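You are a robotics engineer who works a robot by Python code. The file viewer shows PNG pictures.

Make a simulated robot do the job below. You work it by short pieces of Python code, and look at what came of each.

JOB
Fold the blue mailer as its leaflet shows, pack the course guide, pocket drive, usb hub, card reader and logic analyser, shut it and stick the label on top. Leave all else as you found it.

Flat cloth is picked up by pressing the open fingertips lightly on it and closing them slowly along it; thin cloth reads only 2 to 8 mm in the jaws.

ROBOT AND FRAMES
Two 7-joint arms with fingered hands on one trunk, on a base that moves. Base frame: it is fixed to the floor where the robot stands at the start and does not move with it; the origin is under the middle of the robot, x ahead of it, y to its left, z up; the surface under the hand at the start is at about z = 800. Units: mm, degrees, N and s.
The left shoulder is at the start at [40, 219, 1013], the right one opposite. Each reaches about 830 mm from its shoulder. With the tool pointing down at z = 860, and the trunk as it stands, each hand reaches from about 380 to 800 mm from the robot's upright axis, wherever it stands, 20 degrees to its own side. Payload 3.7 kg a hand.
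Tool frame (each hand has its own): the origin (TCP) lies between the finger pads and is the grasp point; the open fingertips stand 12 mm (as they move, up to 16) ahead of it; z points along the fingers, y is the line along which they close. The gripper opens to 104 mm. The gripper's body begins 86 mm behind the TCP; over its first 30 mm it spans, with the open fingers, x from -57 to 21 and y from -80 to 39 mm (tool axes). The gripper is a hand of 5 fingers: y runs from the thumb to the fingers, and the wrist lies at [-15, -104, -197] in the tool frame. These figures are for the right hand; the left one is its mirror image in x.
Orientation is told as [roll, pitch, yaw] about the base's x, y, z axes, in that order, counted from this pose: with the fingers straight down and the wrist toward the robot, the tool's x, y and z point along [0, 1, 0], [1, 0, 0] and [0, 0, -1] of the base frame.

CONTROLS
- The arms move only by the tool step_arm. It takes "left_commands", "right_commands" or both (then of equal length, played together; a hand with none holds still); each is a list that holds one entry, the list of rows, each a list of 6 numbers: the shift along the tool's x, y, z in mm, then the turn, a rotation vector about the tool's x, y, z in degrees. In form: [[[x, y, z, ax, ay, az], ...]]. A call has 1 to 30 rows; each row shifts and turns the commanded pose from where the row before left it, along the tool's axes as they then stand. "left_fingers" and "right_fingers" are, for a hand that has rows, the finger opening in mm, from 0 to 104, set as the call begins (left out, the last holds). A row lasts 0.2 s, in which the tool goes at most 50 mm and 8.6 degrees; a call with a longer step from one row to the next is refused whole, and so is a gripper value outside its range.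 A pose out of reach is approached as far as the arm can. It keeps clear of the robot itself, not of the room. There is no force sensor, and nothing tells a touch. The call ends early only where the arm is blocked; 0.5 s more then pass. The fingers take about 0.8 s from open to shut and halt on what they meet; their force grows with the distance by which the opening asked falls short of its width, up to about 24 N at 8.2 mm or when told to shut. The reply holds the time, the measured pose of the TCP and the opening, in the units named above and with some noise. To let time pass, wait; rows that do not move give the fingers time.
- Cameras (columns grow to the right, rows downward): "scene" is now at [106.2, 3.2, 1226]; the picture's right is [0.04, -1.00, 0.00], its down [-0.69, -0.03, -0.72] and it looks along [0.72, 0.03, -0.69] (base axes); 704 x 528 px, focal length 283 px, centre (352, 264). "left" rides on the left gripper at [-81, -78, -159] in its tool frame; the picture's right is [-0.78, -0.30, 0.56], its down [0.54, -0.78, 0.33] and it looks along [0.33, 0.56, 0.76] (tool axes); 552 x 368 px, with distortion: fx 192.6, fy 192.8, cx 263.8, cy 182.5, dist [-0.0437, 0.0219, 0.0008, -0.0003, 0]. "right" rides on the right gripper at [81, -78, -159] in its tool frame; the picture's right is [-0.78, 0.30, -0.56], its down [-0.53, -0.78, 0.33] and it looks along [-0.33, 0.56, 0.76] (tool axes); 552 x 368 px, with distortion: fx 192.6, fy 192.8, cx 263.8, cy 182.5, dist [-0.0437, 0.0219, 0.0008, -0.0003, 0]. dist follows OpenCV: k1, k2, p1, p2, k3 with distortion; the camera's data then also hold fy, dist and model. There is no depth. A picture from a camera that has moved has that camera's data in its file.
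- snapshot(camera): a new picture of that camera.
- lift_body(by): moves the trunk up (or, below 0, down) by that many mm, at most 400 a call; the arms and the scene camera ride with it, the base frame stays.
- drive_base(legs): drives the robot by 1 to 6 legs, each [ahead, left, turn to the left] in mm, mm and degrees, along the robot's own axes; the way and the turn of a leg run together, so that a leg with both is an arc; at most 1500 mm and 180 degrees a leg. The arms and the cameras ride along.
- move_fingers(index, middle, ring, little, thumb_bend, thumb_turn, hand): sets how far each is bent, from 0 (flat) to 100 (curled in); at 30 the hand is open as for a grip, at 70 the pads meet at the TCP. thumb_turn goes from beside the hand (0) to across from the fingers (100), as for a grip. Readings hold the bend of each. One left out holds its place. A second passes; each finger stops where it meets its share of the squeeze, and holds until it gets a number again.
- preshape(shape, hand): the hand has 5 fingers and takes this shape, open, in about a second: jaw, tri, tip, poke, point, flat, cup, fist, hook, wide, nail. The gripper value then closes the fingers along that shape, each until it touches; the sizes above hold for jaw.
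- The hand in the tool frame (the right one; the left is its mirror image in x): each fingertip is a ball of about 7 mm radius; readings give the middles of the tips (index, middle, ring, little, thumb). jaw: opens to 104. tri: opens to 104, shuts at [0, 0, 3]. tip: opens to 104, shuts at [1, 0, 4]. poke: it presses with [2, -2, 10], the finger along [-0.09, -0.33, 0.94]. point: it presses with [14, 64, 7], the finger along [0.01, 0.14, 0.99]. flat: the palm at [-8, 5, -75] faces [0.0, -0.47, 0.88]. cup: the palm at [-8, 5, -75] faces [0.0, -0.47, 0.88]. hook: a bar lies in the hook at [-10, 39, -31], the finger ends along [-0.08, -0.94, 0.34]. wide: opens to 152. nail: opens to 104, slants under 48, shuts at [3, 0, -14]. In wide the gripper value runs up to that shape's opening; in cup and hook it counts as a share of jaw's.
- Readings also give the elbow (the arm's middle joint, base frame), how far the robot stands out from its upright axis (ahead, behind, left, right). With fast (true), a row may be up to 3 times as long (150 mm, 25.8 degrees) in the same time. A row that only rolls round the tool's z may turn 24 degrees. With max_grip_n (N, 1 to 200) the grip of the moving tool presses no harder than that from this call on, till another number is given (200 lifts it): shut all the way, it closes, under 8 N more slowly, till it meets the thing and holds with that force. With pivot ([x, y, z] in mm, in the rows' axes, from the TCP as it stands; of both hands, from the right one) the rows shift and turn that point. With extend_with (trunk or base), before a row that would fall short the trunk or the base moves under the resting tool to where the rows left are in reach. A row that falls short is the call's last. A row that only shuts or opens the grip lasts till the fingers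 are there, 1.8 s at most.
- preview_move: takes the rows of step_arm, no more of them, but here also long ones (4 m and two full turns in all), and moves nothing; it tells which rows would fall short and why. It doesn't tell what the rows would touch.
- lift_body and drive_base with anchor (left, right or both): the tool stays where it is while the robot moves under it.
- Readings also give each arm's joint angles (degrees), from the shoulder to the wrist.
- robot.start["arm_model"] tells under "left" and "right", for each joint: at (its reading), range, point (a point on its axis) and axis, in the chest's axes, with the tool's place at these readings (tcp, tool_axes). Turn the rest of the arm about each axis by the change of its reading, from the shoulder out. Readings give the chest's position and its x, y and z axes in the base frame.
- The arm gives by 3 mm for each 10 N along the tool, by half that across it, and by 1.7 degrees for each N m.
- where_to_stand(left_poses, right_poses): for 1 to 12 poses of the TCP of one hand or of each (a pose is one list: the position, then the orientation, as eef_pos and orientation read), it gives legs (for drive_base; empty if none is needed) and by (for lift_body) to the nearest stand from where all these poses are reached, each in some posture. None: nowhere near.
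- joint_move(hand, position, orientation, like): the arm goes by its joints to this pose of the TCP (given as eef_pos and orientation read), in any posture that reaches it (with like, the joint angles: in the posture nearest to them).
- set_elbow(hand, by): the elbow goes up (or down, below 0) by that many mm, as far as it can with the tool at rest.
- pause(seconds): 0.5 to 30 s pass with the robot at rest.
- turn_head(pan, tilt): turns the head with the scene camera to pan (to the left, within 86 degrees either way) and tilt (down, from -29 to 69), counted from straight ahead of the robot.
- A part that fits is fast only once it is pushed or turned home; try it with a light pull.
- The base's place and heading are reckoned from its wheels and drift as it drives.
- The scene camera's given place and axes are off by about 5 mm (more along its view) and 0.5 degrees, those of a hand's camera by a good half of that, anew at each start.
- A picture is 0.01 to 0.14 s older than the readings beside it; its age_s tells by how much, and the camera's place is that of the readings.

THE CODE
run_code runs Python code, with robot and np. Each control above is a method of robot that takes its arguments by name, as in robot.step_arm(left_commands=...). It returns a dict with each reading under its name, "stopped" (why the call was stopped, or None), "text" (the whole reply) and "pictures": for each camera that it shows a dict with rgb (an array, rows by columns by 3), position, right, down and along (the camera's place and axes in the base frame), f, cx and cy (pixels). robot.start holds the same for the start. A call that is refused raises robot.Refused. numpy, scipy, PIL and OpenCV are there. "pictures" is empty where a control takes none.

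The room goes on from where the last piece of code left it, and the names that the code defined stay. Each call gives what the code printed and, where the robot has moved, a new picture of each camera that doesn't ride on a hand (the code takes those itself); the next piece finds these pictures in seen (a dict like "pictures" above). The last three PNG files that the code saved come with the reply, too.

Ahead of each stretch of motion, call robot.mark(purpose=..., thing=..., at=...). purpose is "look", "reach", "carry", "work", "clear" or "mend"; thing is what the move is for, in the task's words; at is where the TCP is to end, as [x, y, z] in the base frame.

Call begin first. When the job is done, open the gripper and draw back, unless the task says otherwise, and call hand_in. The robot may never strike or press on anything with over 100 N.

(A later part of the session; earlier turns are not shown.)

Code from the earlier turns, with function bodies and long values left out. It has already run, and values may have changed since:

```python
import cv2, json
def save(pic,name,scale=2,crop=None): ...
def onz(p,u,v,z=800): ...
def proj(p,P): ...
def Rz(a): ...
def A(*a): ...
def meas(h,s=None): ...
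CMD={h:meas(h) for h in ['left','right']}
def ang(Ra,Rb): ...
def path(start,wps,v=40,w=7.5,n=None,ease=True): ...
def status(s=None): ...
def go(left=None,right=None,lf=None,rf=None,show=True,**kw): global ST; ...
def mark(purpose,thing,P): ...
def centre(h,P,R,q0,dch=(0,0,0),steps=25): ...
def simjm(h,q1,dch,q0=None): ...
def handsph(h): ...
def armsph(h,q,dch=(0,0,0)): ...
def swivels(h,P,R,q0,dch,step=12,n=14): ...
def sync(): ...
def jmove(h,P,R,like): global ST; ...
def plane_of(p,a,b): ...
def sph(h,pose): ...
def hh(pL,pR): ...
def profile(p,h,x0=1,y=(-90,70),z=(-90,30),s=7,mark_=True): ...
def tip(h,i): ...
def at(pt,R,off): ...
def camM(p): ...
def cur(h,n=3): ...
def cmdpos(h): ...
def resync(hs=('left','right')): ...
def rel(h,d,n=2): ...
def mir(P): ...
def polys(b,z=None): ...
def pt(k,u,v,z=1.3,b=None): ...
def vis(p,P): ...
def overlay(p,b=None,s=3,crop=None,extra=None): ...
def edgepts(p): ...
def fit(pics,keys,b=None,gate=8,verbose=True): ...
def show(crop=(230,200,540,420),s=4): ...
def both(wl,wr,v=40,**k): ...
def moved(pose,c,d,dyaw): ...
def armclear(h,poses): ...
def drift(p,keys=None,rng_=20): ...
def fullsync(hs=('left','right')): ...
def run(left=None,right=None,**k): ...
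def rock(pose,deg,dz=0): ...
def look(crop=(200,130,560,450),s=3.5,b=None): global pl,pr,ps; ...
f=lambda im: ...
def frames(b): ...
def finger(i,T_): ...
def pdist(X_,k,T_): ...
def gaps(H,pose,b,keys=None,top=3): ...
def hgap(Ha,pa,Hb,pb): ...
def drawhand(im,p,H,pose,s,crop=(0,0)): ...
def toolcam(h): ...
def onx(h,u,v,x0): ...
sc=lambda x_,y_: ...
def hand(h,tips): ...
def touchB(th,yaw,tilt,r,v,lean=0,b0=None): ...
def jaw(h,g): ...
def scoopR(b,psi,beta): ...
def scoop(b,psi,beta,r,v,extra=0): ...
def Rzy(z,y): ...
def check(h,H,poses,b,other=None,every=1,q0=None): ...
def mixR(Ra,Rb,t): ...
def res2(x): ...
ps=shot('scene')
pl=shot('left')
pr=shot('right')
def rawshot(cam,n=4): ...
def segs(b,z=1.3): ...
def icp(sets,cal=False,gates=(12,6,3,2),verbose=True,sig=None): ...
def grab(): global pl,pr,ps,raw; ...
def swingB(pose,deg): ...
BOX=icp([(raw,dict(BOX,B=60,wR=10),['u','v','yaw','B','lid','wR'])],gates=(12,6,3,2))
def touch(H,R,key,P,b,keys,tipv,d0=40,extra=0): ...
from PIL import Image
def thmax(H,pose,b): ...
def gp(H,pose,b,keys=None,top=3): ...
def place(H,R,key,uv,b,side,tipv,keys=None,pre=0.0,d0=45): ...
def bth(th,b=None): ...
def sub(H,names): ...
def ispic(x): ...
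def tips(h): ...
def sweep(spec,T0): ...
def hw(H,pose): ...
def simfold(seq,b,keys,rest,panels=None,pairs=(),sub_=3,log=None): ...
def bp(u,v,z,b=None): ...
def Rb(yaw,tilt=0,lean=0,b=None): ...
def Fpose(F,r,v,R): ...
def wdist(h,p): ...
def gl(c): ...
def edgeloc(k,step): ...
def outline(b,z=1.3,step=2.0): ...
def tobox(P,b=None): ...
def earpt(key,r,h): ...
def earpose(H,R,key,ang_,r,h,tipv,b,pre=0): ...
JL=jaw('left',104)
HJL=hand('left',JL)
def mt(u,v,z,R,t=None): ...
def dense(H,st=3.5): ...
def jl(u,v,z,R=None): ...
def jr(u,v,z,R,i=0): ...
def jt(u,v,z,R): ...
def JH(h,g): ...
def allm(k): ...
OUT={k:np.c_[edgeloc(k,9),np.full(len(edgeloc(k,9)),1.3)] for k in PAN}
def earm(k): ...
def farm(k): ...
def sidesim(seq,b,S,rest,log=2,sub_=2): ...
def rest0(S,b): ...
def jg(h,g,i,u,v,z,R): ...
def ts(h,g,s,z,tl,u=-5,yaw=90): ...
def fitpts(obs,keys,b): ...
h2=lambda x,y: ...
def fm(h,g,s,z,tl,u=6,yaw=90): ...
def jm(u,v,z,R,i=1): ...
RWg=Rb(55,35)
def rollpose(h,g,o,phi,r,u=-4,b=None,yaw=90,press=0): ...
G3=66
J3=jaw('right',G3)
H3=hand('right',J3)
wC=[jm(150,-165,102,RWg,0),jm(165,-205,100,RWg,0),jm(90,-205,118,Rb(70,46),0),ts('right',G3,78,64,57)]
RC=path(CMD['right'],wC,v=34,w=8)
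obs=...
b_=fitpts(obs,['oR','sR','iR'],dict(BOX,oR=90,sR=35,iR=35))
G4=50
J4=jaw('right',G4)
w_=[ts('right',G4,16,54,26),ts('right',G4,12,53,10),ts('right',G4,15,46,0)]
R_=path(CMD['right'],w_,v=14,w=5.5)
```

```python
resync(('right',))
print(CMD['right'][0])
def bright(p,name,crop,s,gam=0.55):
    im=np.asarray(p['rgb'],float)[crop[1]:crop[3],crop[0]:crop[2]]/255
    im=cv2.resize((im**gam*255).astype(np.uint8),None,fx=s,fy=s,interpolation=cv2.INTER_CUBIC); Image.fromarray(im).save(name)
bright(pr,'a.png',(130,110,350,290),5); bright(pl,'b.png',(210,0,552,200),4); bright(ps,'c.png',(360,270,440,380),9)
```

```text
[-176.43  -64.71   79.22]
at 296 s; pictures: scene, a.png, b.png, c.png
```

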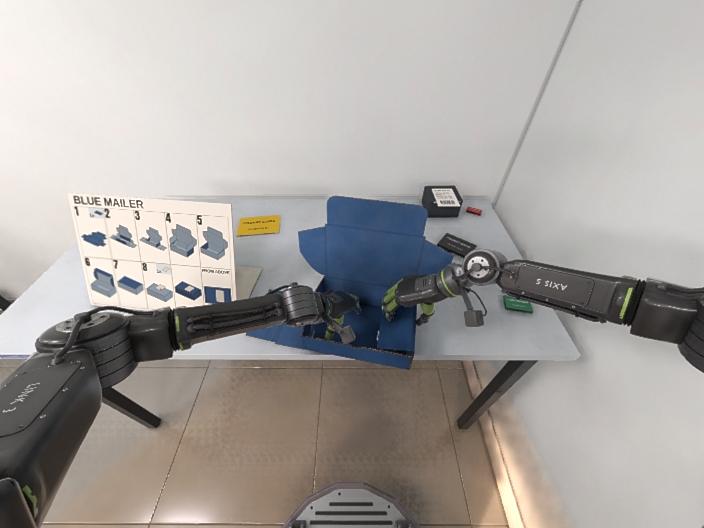

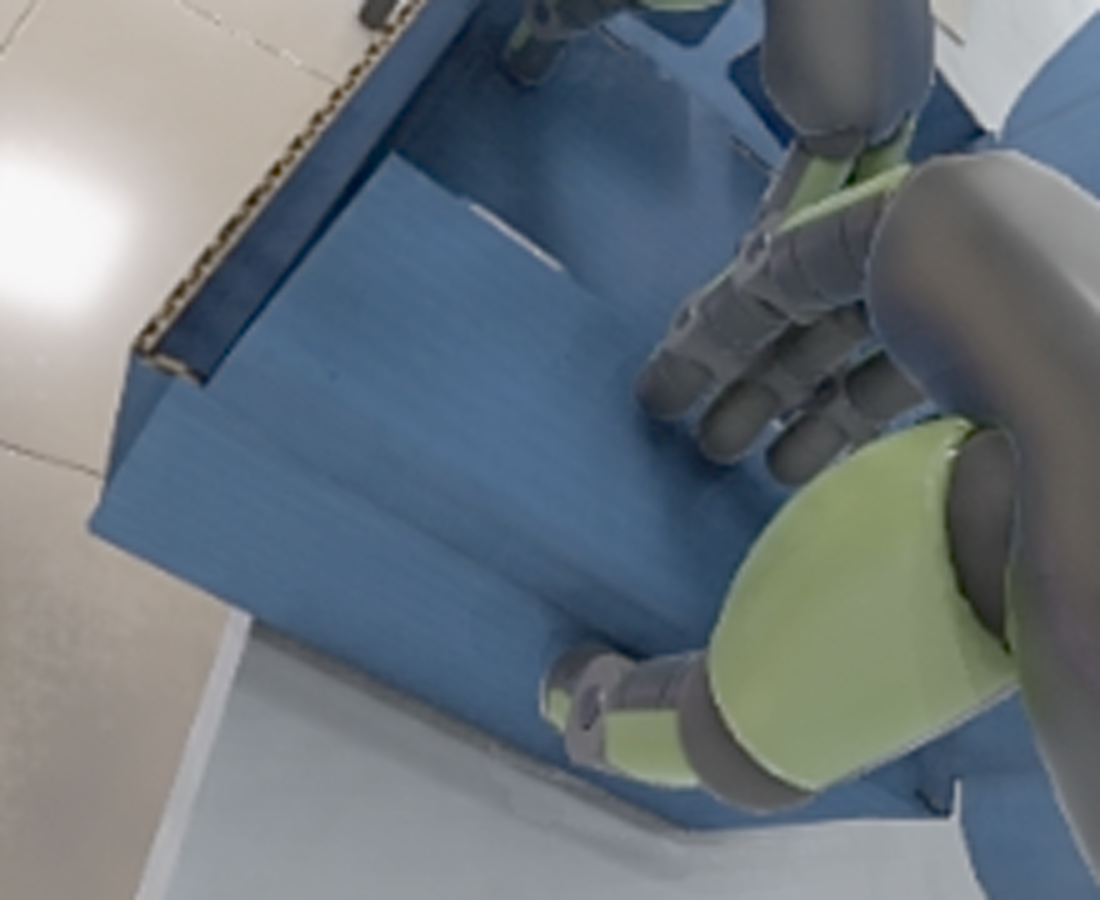

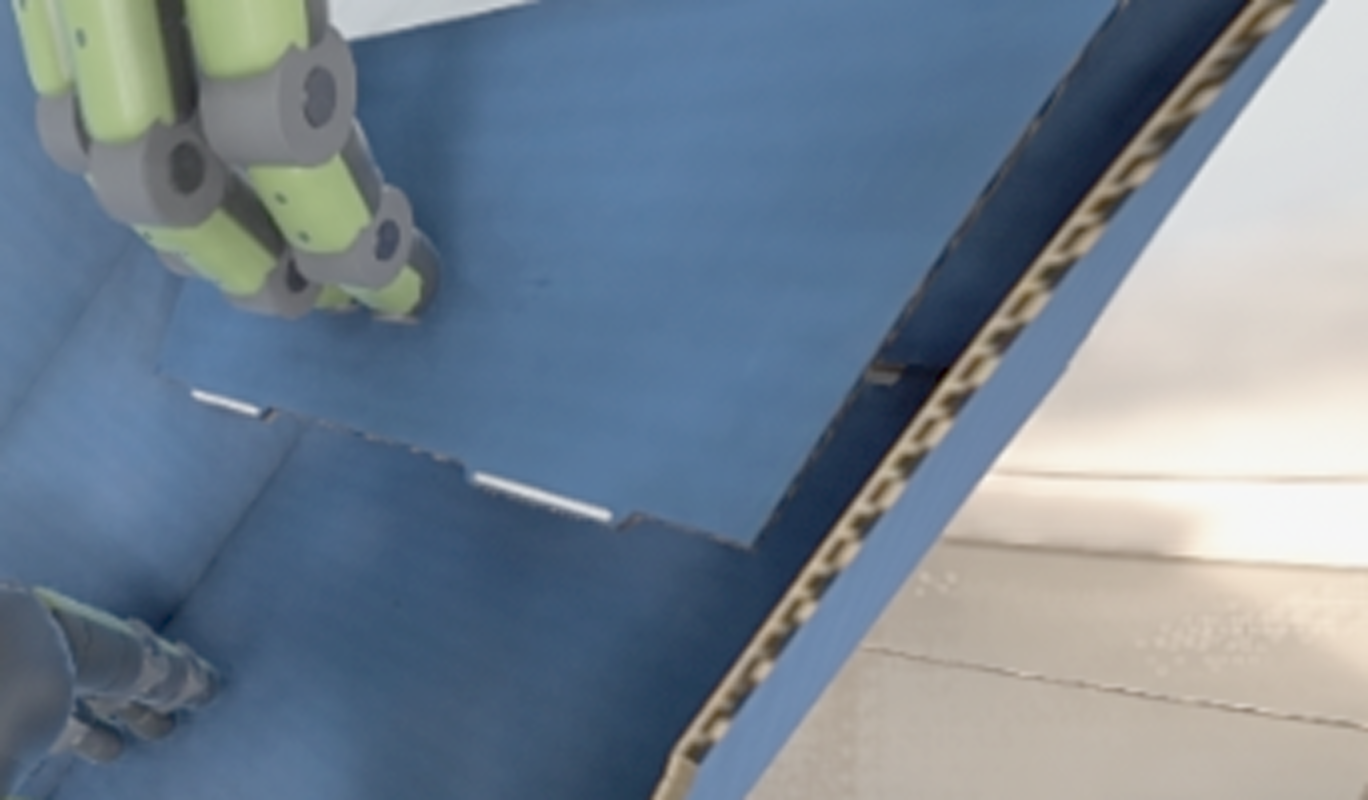

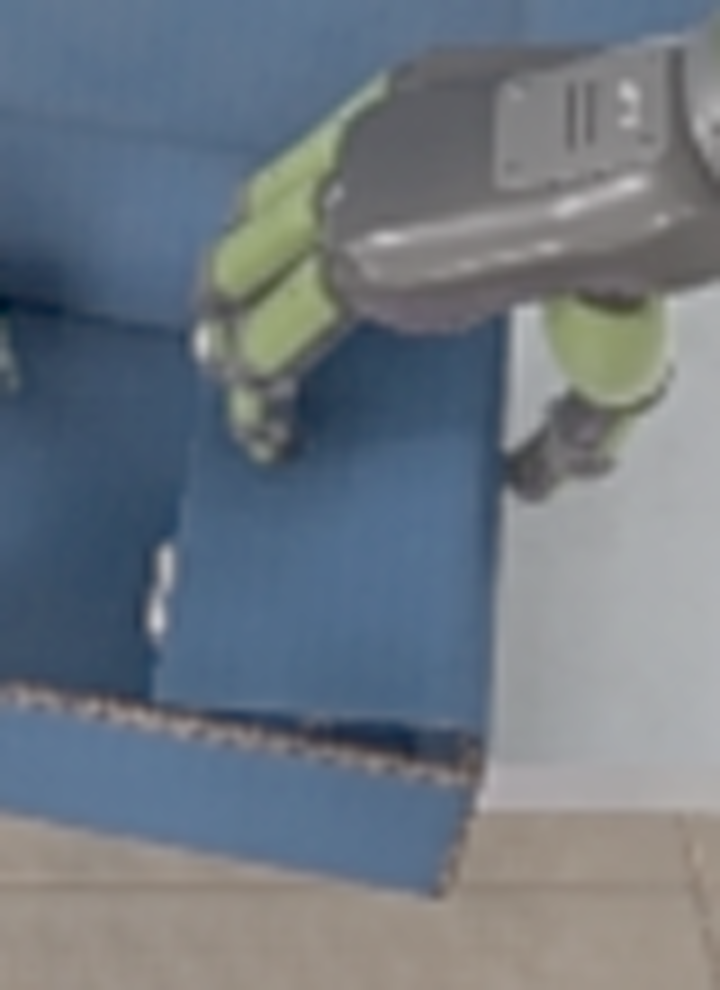

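```python
c5=lambda x,y:((x+.5)/5+130-.5,(y+.5)/5+110-.5); c4=lambda x,y:((x+.5)/4+210-.5,(y+.5)/4-.5); c9=lambda x,y:((x+.5)/9+360-.5,(y+.5)/9+270-.5)
obs=[(pl,'iR',(-75.5,-285.5),c4(752,547)),(pl,'iR',(75.5,-285.5),c4(158,372)),(pr,'iR',(-75.5,-285.5),c5(392,152)),(pr,'oR',(-83,-203.5),c5(172,382)),(pr,'oR',(-83,-125.5),c5(90,527)),(pr,'oR',(83,-125.5),c5(690,830)),
     (pr,'F',(-159,-122.5),c5(140,350)),(pr,'B',(160,-122.5),c5(950,812)),(ps,'iR',(-75.5,-285.5),c9(153,695)),(ps,'iR',(-79,-209.5),c9(470,730)),(ps,'F',(-159,-122.5),c9(478,778))]
b_=fitpts(obs,['u','v','yaw','oR','sR','iR','F','B'],dict(BOX,oR=90,sR=50,iR=50,B=82)); BOX.update(b_)
for a_ in (90,95,100,105,110,120):
    bb=dict(BOX,eFR=a_,eBR=a_); T_=frames(bb)
    print(a_,[(np.array(proj(pr,pt('eFR',-156.5,-122.5-r__,1.3,bb))).ravel()-[130,110])*5 for r__ in (0,10)],(np.array(proj(pl,pt('eFR',-85,-122.5-25,1.3,bb))).ravel()-[210,0])*4,
      [round(float(min(pdist(OUT[e][earm(e)]@T_[e][0].T+T_[e][1],k,T_)[0].min() for k in ('iR',))),1) for e in ('eFR','eBR')])
Image.fromarray(overlay(pr,dict(BOX,eFR=100,eBR=100),5,(130,110,350,290))).save('a.png'); Image.fromarray(overlay(pl,dict(BOX,eFR=100,eBR=100),4,(210,0,552,200))).save('b.png')
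```

```text
{'u': np.float64(-157.9), 'v': np.float64(36.8), 'yaw': np.float64(-11.8), 'oR': np.float64(90.6), 'sR': np.float64(31.3), 'iR': np.float64(74.7), 'F': np.float64(84.8), 'B': np.float64(82.1)} [-0.  -0.2 -1.8  0.2 -0.2  1.4 -0.  -0.  -0.6 -0.6  0.3 -0.3  0.2  0.5 -0.5  0.7  0.1  1.4 -0.6  0.5 -1.8  1.1]
90 [array([136.95, 357.87]), array([198.67, 390.85])] [889.47 362.15] [6.4, 4.4]
95 [array([136.95, 357.87]), array([201.52, 386.43])] [883.22 371.39] [5.1, 3.2]
100 [array([136.95, 357.87]), array([203.88, 381.82])] [878.14 380.75] [3.9, 2.0]
105 [array([136.95, 357.87]), array([205.72, 377.07])] [874.26 390.19] [2.7, 0.8]
110 [array([136.95, 357.87]), array([207.04, 372.2 ])] [871.59 399.65] [1.6, -0.2]
120 [array([136.95, 357.87]), array([208.12, 362.27])] [869.95 418.45] [-0.4, -0.6]
at 296 s; pictures: a.png, b.png
```

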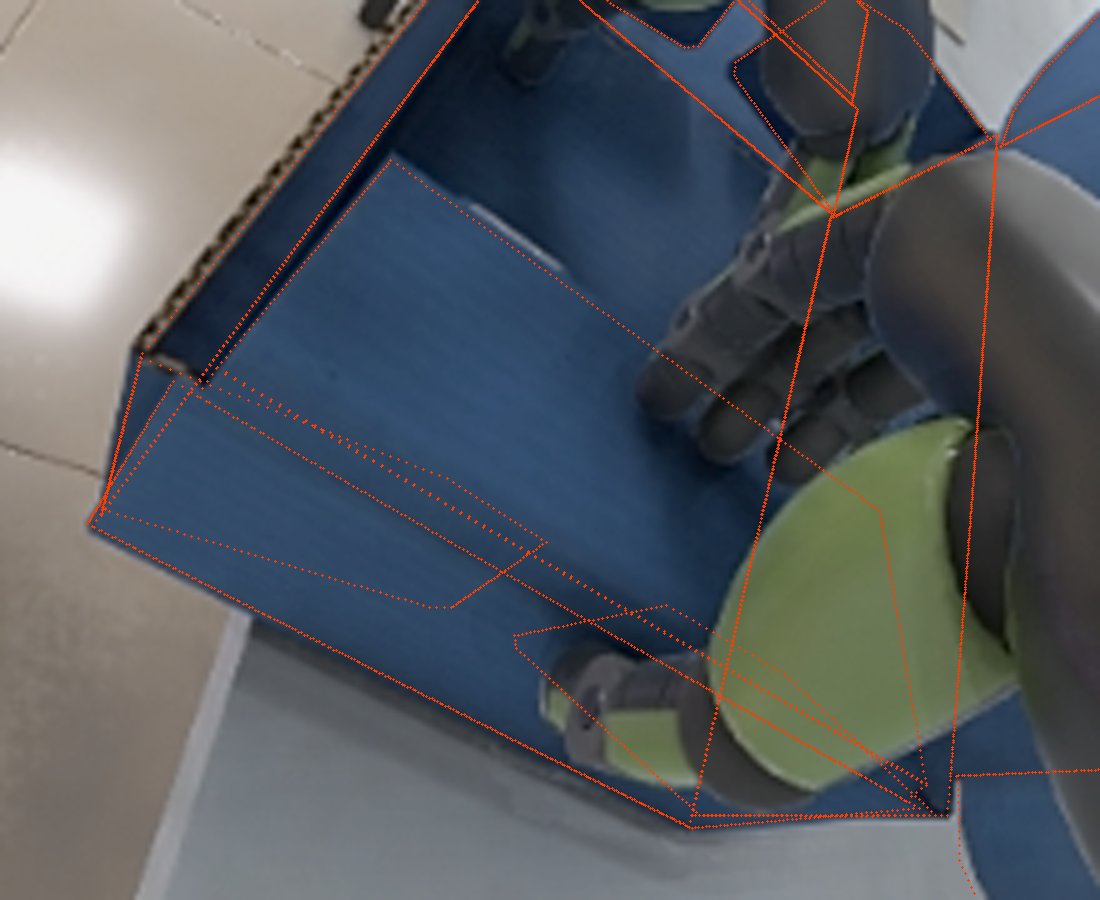

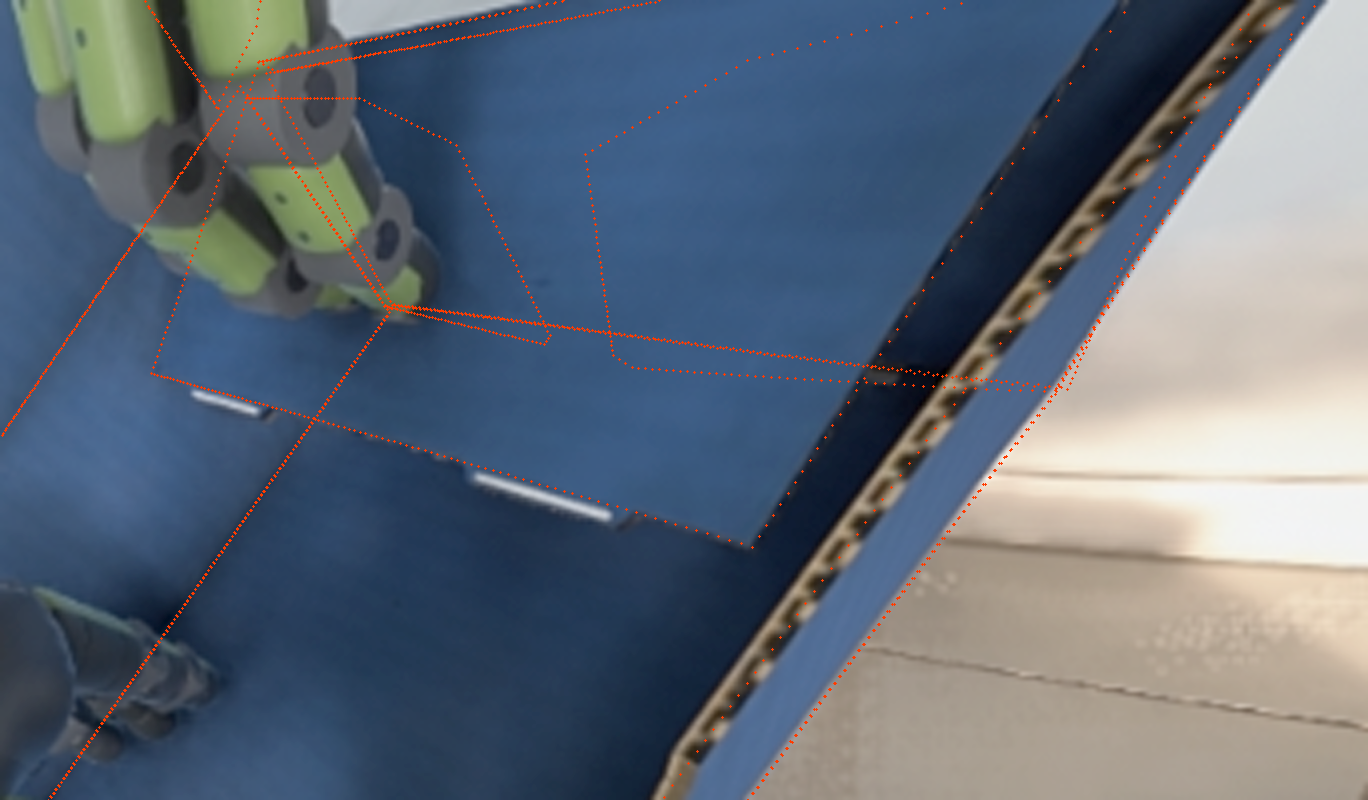

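```python
BOX.update(sR=53,iR=53,eFR=95)
for a_ in (90,100,110,120,135):
    bb=dict(BOX,eBR=a_); q0_,q1_=[(np.array(proj(pr,pt('eBR',156.5,-122.5-r__,1.3,bb))).ravel()-[130,110])*5 for r__ in (0,8)]
    print(a_,q0_.round(),(q1_-q0_).round())
grab(); bright(pr,'a.png',(295,250,335,285),20,0.5)
r_=fitpts([(pl,'eBL',(85,195),h2(392,551)),(pl,'eFL',(-87,198),h2(442,569))],['eBL','eFL'],BOX)
Image.fromarray(overlay(pl,BOX,2)).save('b.png'); Image.fromarray(overlay(pr,BOX,3,(200,40,420,200))).save('c.png')
```

```text
90 [931. 814.] [-20. -14.]
100 [931. 814.] [-19. -20.]
110 [931. 814.] [-18. -26.]
120 [931. 814.] [-16. -31.]
135 [931. 814.] [-12. -36.]
{'eBL': np.float64(67.9), 'eFL': np.float64(86.1)} [5.7 8.4 1.6 1. ]
at 303 s; pictures: a.png, b.png, c.png
```

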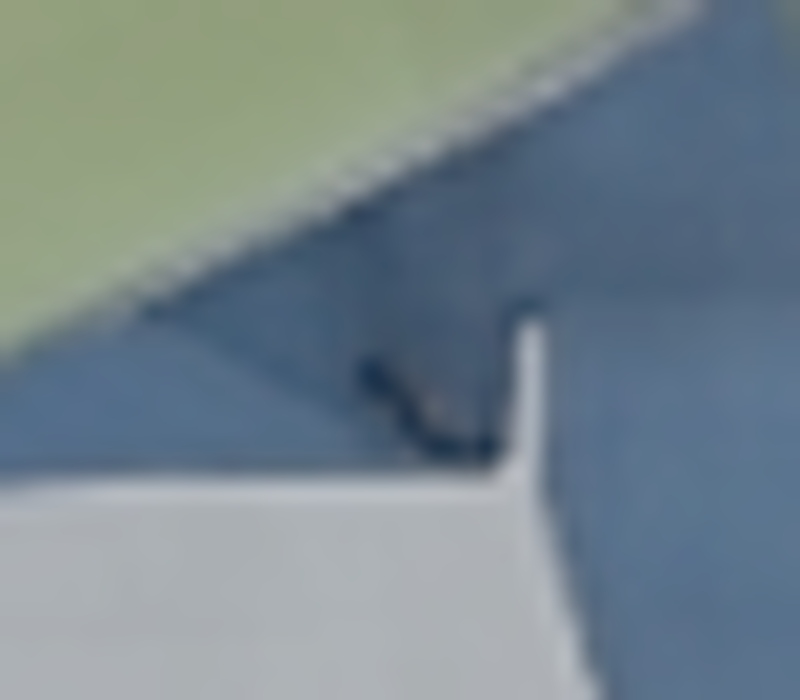

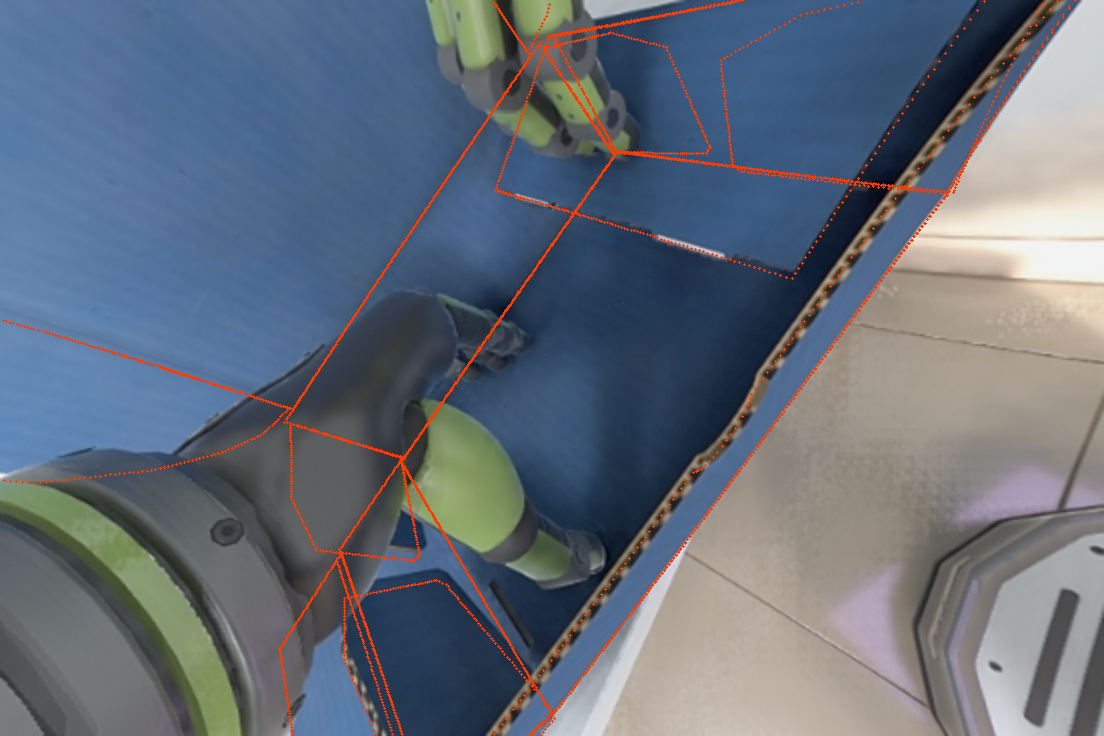

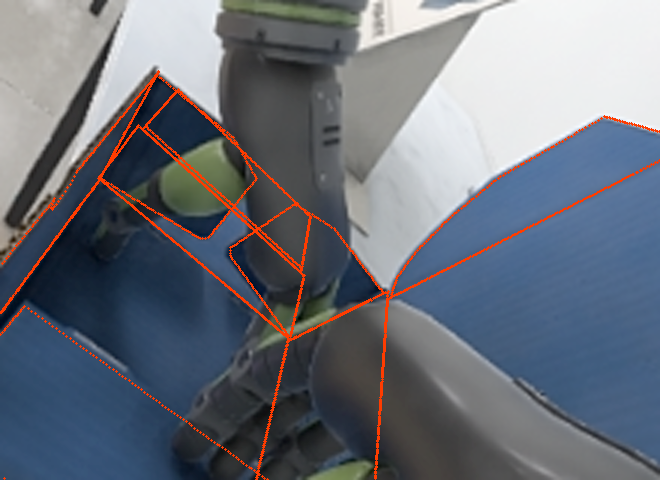

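```python
b_=icp([(raw,dict(BOX,v=34.5,eBL=80,eFL=84),['u','v','yaw','B','lid','eBL'])],gates=(5,3,2)); BOX.update(b_)
RG=Rb(-45,0); grv=(JL[0]+JL[1])/2
def earE(B_): return pt('eBL',82+71.3,122.5+47,1.3,dict(BOX,B=B_))
E0=earE(BOX['B']); print(tobox(E0).round(1),tobox(earE(91)).round(1))
P_,R__=CMD['left']
pG=at(E0+[0,0,7],RG,grv)
La=path(CMD['left'],[(P_+[2,0,14],R__,12),(P_+[4,0,70],R__),at(E0+[-2,-30,24],Rb(-38,0),grv),at(E0+[0,0,18],RG,grv),pG+(10,)],v=30)
print([gaps(HJL,p_,BOX,top=1)[0][:3] for p_ in La],armclear('left',La)[0],min(hgap(HJL,p_,hand('right',J4),meas('right')) for p_ in La))
print(gaps(HJL,at(earE(91)+[0,0,3],RG,grv),dict(BOX,B=91),top=5))
```

```text
u -158.3(0.1) v 34.7(0.3) yaw -11.9(0.0) B 86.2(0.5) lid -5.3(0.7) eBL 75.4(2.9)
  n,px [(380, 0.36), (499, 0.36), (443, 0.48)]
[ 41.3 134.3  73.4] [ 35.3 134.3  69.8]
[(-3.2, 'base', 'thumb3'), (10.6, 'F', 'thumb2'), (14.4, 'F', 'thumb2'), (17.4, 'lid', 'ring2'), (17.8, 'lid', 'little3'), (14.5, 'eFL', 'thumb3'), (16.6, 'wL', 'little3'), (11.7, 'eBL', 'middle3'), (5.4, 'eBL', 'middle3'), (1.2, 'eBL', 'middle3')] [215. 218. 228. 231. 212. 182. 151. 119. 112. 110.] (53, 'index1', 'middle1')
[(-0.9, 'eBL', 'middle3', (156, 165, -6)), (13.2, 'wL', 'little2', (192, 166, 24)), (29.1, 'B', 'middle2', (174, 135, 35)), (31.2, 'lid', 'middle2', (171, 135, 36)), (33.3, 'eFL', 'index3', (-146, 240, 8))]
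at 303 s; pictures: none, as the robot has not moved
```

```python
La=path(CMD['left'],[(P_+[2,0,14],R__,12),(P_+[4,0,70],R__),at(E0+[-2,-30,26],Rb(-38,0),grv),at(E0+[0,-1,18],RG,grv)],v=32)
mark('mend','blue mailer: hold the back wall upright by its left ear',pG[0])
run(La,None)
grab()
b_=icp([(raw,dict(BOX,B=83,lid=-2,eBL=79),['u','v','yaw','B','lid','eBL'])],gates=(5,3,2))
Image.fromarray(overlay(ps,b_,4,(240,200,500,400))).save('a.png'); Image.fromarray(overlay(pl,b_,2)).save('b.png'); Image.fromarray(overlay(pr,b_,4,(200,40,420,200))).save('c.png')
```

```text
left P [-124.4  205.2  102.9] err [0.2 0.4 8. ] rot err [-0.4 -0.1 -0.1] gap 104.0 jaw elbow [-394.  486.  358.] q [71.7, 44.4, -86.4, 87.7, 88.5, -44.1, -18.4]
    tips(tool) [[-5.6, 59.5, 2.3], [11.4, 59.1, 4.1], [27.7, 59.7, 0.0], [42.9, 56.5, -18.8], [0.0, -60.3, 1.8]]
    index [-96.6 152.2 101. ] middle [-82.6 161.8  99.2] thumb [-157.2  255.7  100.7]
right P [-176.2  -64.6   77.2] err [ 0.2  0.1 -2. ] rot err [ 4.3 -2.  -0. ] gap 49.7 jaw elbow [-391. -371.  364.] q [75.1, 45.8, -98.5, 90.0, -68.3, 38.1, 127.9]
    tips(tool) [[5.8, 31.8, 4.0], [-10.6, 32.1, 4.0], [-27.4, 32.7, 0.4], [-43.2, 35.0, -12.1], [-0.2, -32.9, 3.3]]
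    index [-175.3  -32.1   75.7] middle [-159.2  -35.1   76. ] thumb [-182.5  -96.5   71.3]
t 305.9 stopped None chest [-657.2   61.6  428.2]
u -155.9(0.3) v 37.6(0.2) yaw -11.8(0.1) B 84.6(0.4) lid -3.5(0.5) eBL 77.6(0.6)
  n,px [(522, 0.63), (750, 0.29), (621, 0.56)]
at 306 s; pictures: scene, a.png, b.png, c.png
```

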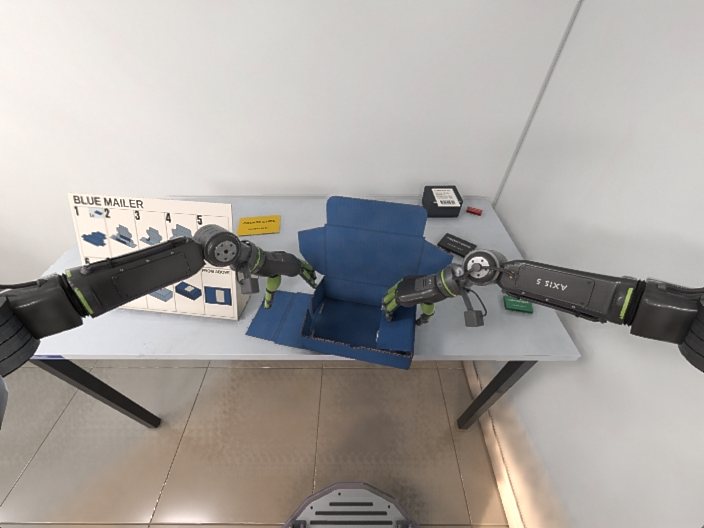

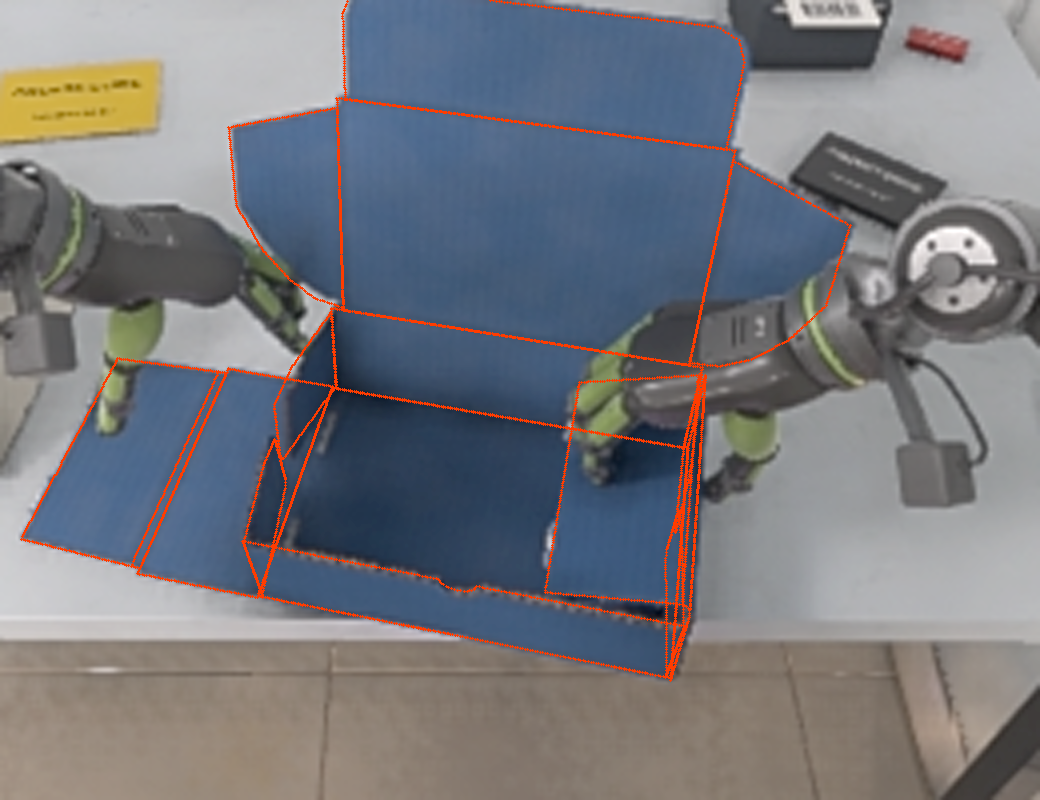

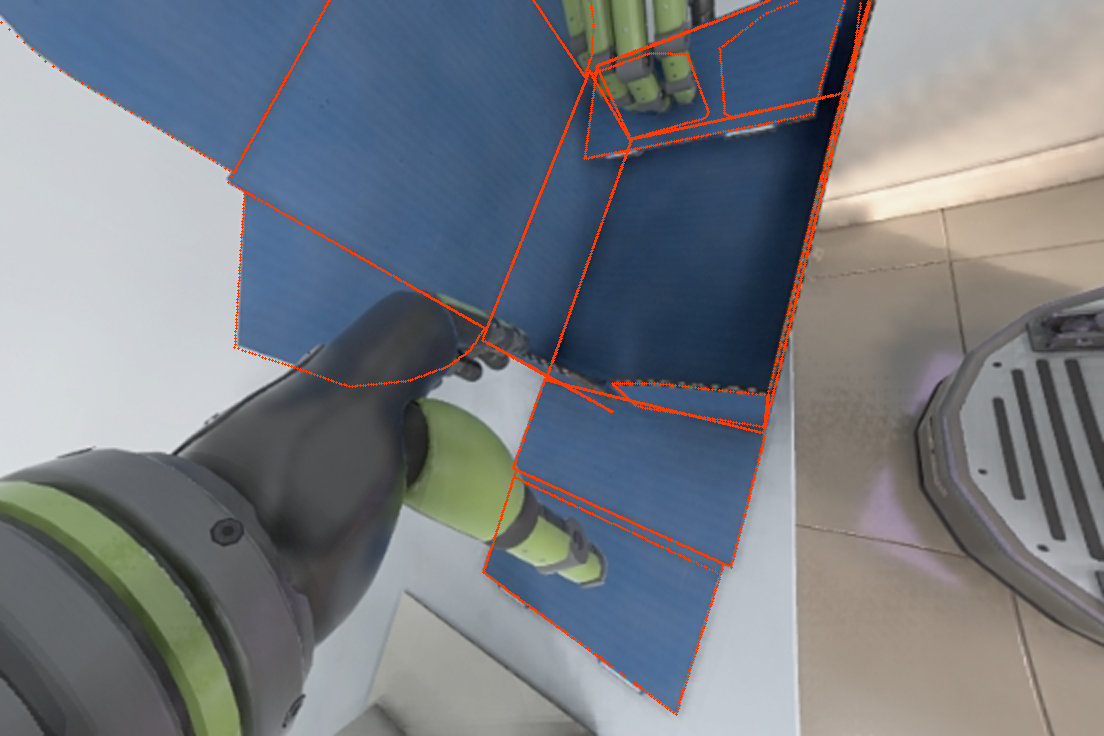

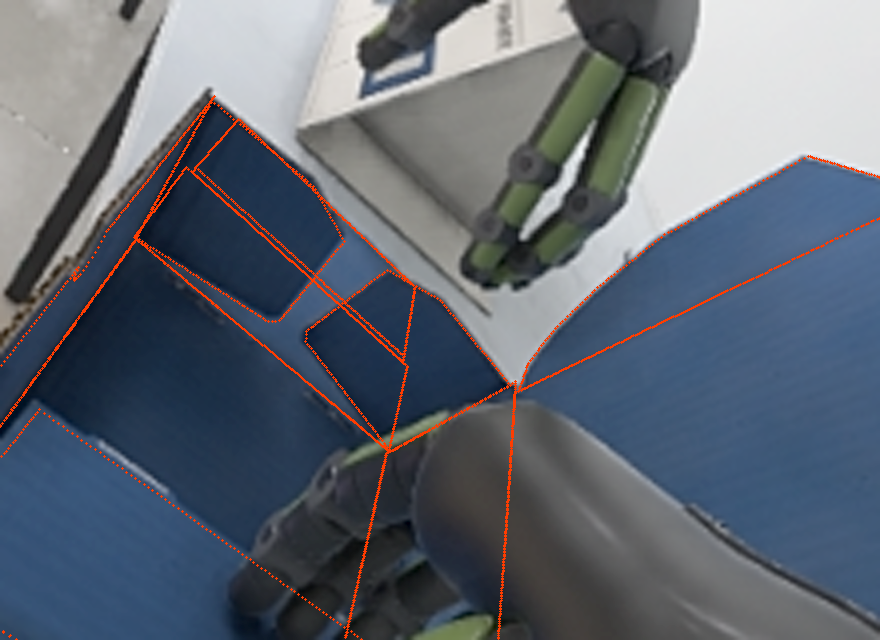

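```python
BOX.update(b_)
fullsync()
for h_ in ('left','right'):
    print(h_,CMD[h_][0],meas(h_)[0],ang(CMD[h_][1],meas(h_)[1]))
for a_ in (78,82,86): print(a_,[(np.array(proj(pl,pt('eBL',u_,v_,1.3,dict(BOX,eBL=a_)))).ravel()*2).round() for u_,v_ in ((153,174),(141,199))])
bright(pl,'a.png',(220,140,340,230),9,0.6)
```

```text
left [-122.04  203.86   99.78] [-124.37  205.16  102.9 ] 0.08285669996243529
right [-176.08  -64.48   76.71] [-176.21  -64.58   77.2 ] 0.1714076830017943
78 [array([532., 366.]), array([571., 387.])]
82 [array([535., 361.]), array([575., 379.])]
86 [array([537., 356.]), array([578., 371.])]
at 306 s; pictures: scene, a.png
```

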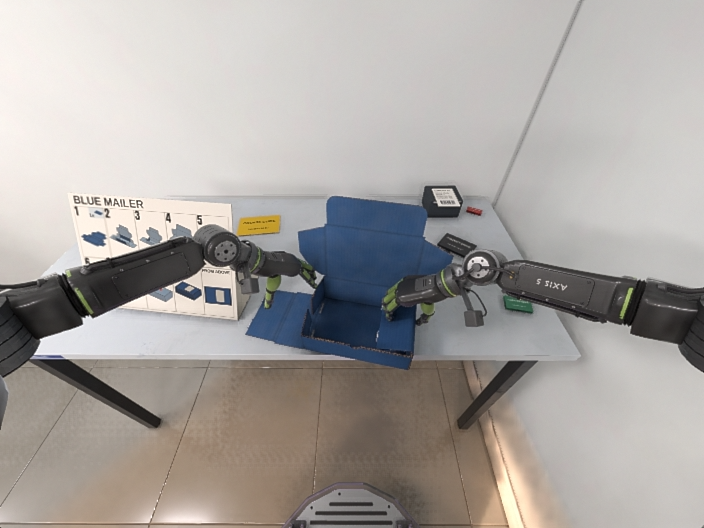

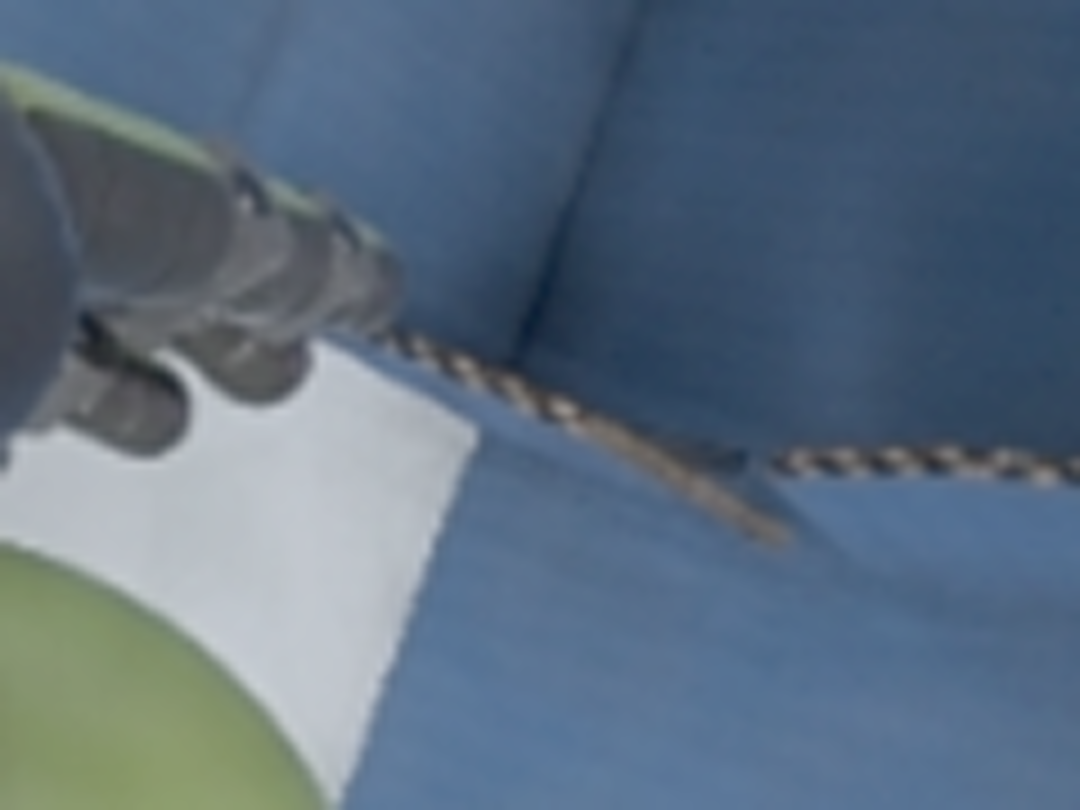

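```python
Ec=np.array(onz(pl,264.4,177.8,75.5)); Ef=np.array(onz(pl,285,186.7,66))
d_=(Ef-Ec)[:2]; d_/=np.linalg.norm(d_); E0=Ec-np.r_[d_*5,0]
print(tobox(Ec).round(1),tobox(Ef).round(1))
Pm,Rm=meas('left'); g0=Pm+Rm@grv; du=Rz(BOX['yaw'])@A(1,0,0)
P_,R__=CMD['left']; D0=E0+[0,0,7]-g0
La=[(P_+D0*[1,1,0.6],R__),(P_+D0,R__),(P_+D0+[0,0,-3]-du*2,R__),(P_+D0+[0,0,-7]-du*6,R__),(P_+D0+[0,0,-10]-du*8,R__)]
mark('mend','blue mailer: hold the back wall upright by its left ear',La[-1][0])
go(La,None)
print(tobox(tips('left')).round(1))
grab()
b_=icp([(raw,dict(BOX,B=89,eBL=82),['u','v','yaw','B','lid','eBL'])],gates=(8,4,2))
Image.fromarray(overlay(ps,b_,4,(240,200,500,400))).save('a.png'); Image.fromarray(overlay(pl,b_,2)).save('b.png'); Image.fromarray(overlay(pr,b_,4,(200,40,420,300))).save('c.png')
```

```text
[ 43.8 127.   75.5] [ 16.1 130.5  66. ]
left P [-120.6  198.8   76.3] err [ 1.6 -1.1  3.8] rot err [-0.3 -0.3  0. ] gap 103.1 jaw elbow [-390.  479.  347.] q [70.1, 42.4, -88.6, 84.9, 88.4, -40.4, -19.4]
    tips(tool) [[-6.9, 59.4, 1.9], [12.4, 57.6, 4.0], [27.7, 59.7, 0.0], [42.9, 56.5, -18.8], [-0.3, -59.1, 2.3]]
    index [-93.9 145.2  75.2] middle [-78.7 157.3  73.1] thumb [-153.2  248.1   73.2]
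right P [-176.4  -64.7   76.9] err [-0.3 -0.2  0.2] rot err [-0.2  0.1  0.2] gap 49.9 jaw elbow [-391. -371.  364.] q [75.2, 45.8, -98.5, 90.0, -68.2, 38.3, 127.9]
    tips(tool) [[5.8, 31.8, 4.0], [-10.6, 32.1, 4.0], [-27.4, 32.7, 0.4], [-43.2, 35.0, -12.1], [-0.2, -32.9, 3.3]]
    index [-175.6  -32.1   75.3] middle [-159.5  -35.1   75.6] thumb [-182.7  -96.6   71. ]
t 307.4 stopped None chest [-657.2   61.4  427.9]
[[ 38.8 118.   75.2]
 [ 51.2 132.9  73.1]
 [ 63.5 142.2  77.1]
 [ 71.8 155.5  95.8]
 [-40.2 206.6  73.2]]
u -157.5(0.2) v 38.1(0.2) yaw -12.0(0.1) B 90.4(0.4) lid -4.4(0.6) eBL 77.7(0.8)
  n,px [(524, 0.82), (718, 0.36), (595, 0.47)]
at 308 s; pictures: scene, a.png, b.png, c.png
```

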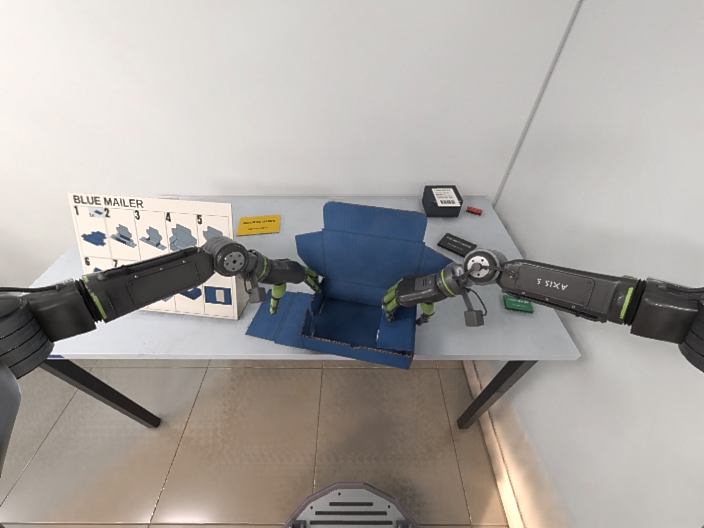

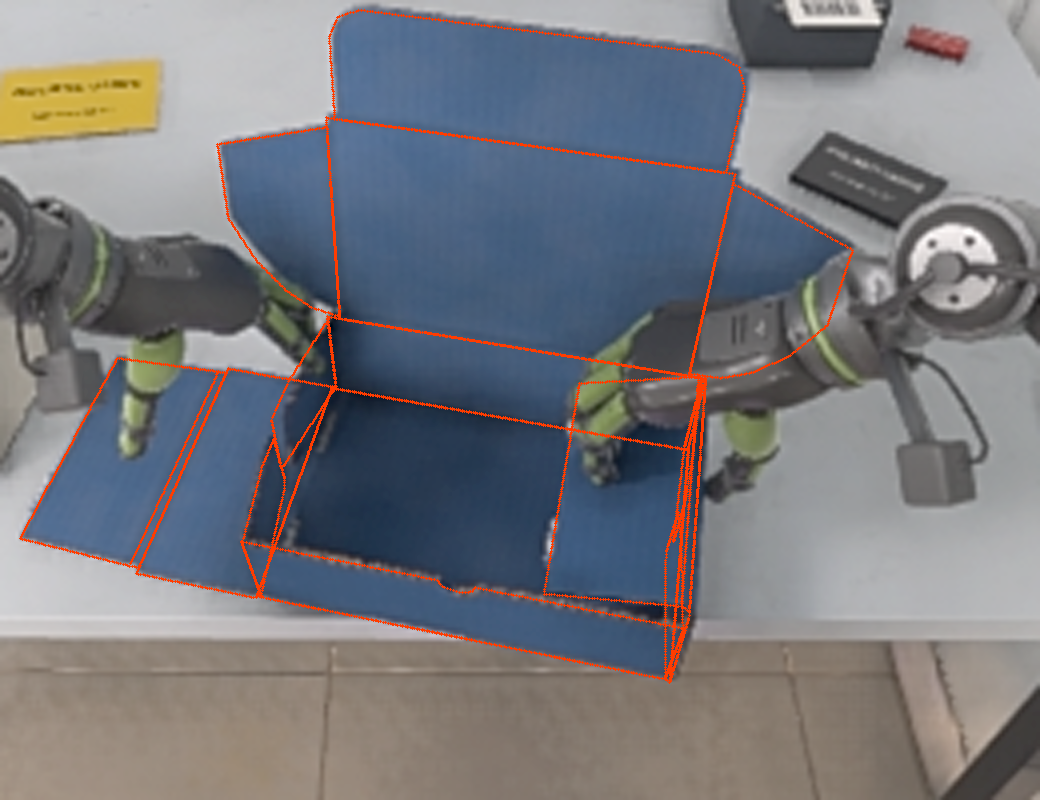

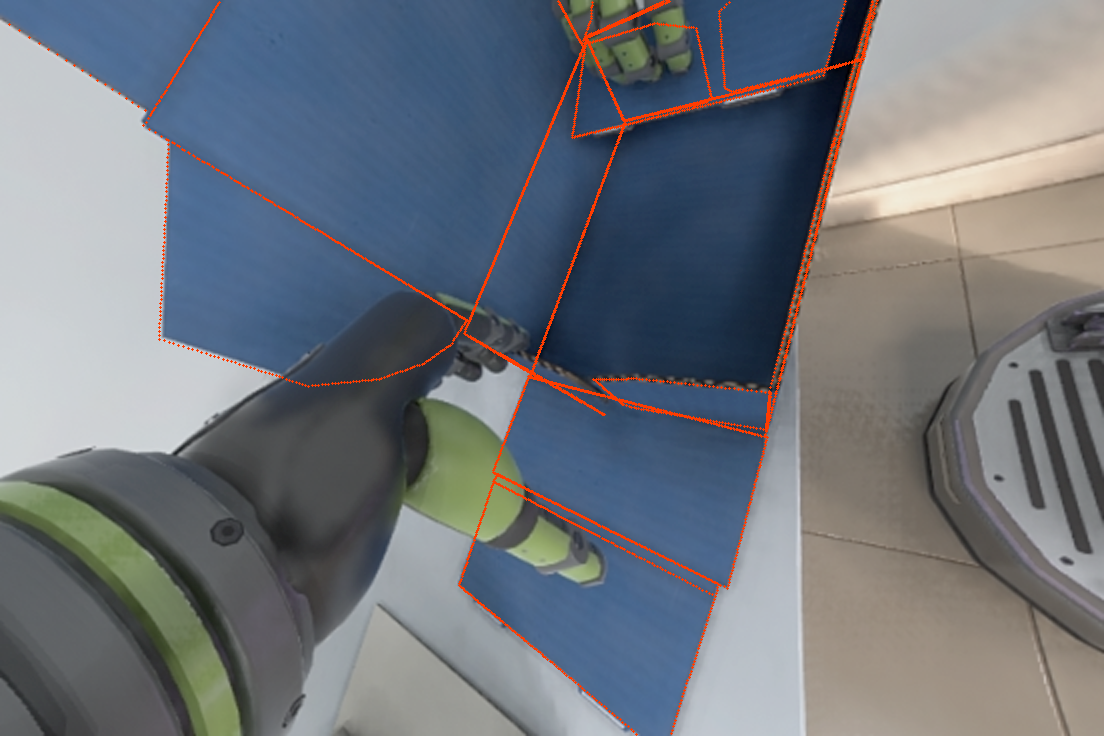

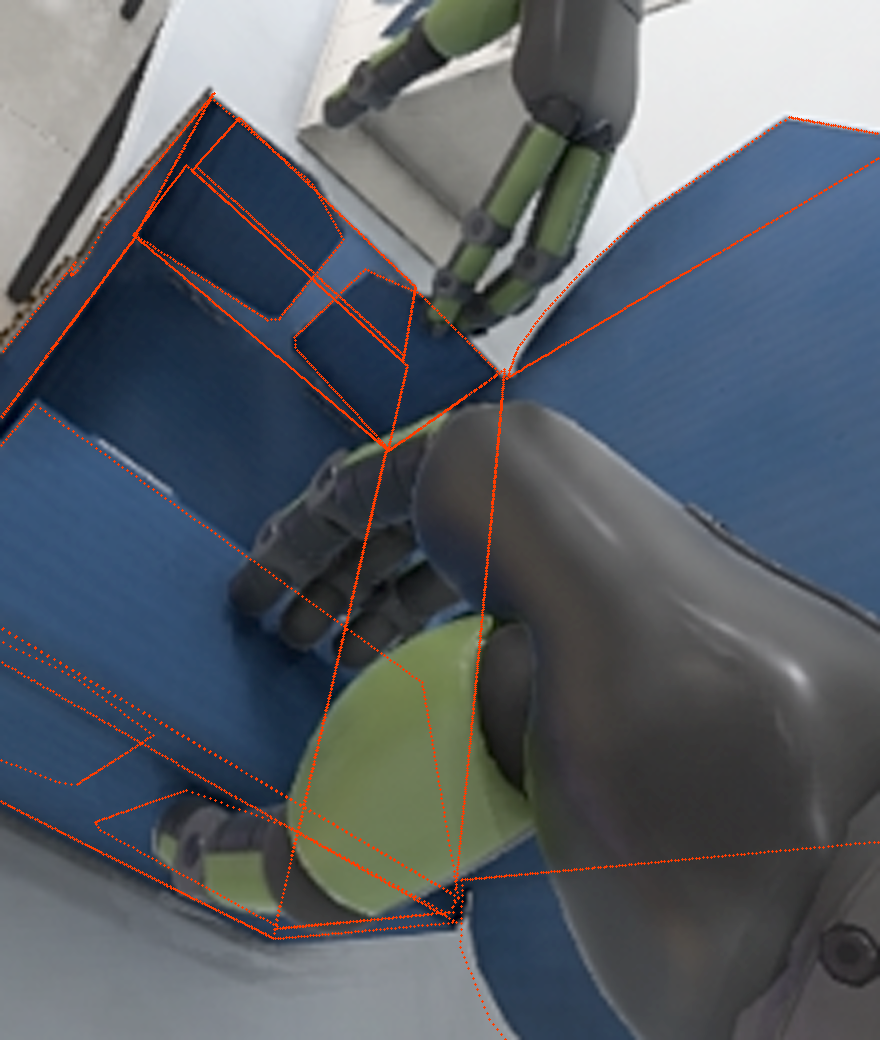

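```python
BOX.update(b_); BOX.update(v=36.5,B=89,eBL=82,eBR=96)
def err(h):
    P,R=meas(h); return P-CMD[h][0]
print(tobox(tips('right')).round())
Pend=ts('right',G4,13,47,0)
mark('work','blue mailer: roll the right inner wall in',Pend[0])
st0=CMD['right']
for f_ in (0.3,0.62,1.0):
    go(None,[(st0[0]*(1-f_)+Pend[0]*f_,mixR(st0[1],Pend[1],f_))],show=False)
    e_=err('right'); print(f_,e_.round(1),tobox(tips('right')).round()[[1,4]].tolist())
    if np.linalg.norm(e_)>7: break
status()
grab(); BOX.update(oR=87,sR=67,iR=67)
Image.fromarray(overlay(ps,BOX,4,(240,200,500,400))).save('a.png'); Image.fromarray(overlay(pl,BOX,2)).save('b.png'); save(pr,'c.png',2)
```

```text
[[  -3.  -71.   75.]
 [  13.  -70.   76.]
 [  30.  -70.   80.]
 [  45.  -69.   92.]
 [   3. -135.   71.]]
0.3 [-0.1  0.4  0.5] [[11.0, -71.0, 67.0], [1.0, -136.0, 64.0]]
0.62 [ 0.6 -0.3 -1.7] [[9.0, -73.0, 55.0], [-1.0, -138.0, 54.0]]
1.0 [ 1.2 -0.1 -0.9] [[7.0, -74.0, 45.0], [-4.0, -140.0, 46.0]]
left P [-121.3  200.8   74.5] err [0.9 0.9 2. ] rot err [-0.2 -0.1  0.3] gap 103.1 jaw elbow [-389.  484.  347.] q [70.1, 42.3, -88.7, 84.8, 88.1, -40.4, -19.1]
    tips(tool) [[-6.7, 55.1, 4.5], [11.3, 58.3, 4.6], [27.7, 59.7, 0.0], [42.9, 56.5, -18.8], [-0.3, -59.1, 2.3]]
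    index [-96.5 151.1  70.6] middle [-79.7 158.3  70.5] thumb [-154.1  249.9   71.6]
right P [-183.3  -66.3   48.7] err [ 1.2 -0.1 -0.9] rot err [-0.3 -0.1  0.3] gap 50.5 jaw elbow [-388. -359.  364.] q [75.4, 43.4, -102.2, 88.8, -72.6, 38.2, 132.4]
    tips(tool) [[5.8, 31.8, 4.0], [-10.6, 32.1, 4.0], [-27.4, 32.7, 0.4], [-43.2, 35.0, -12.1], [0.1, -34.1, 3.2]]
    index [-182.5  -34.1   44.5] middle [-166.4  -37.1   44.6] thumb [-190.2  -99.7   45.7]
t 310.6 stopped None chest [-657.2   61.6  428. ]
at 311 s; pictures: scene, a.png, b.png, c.png
```

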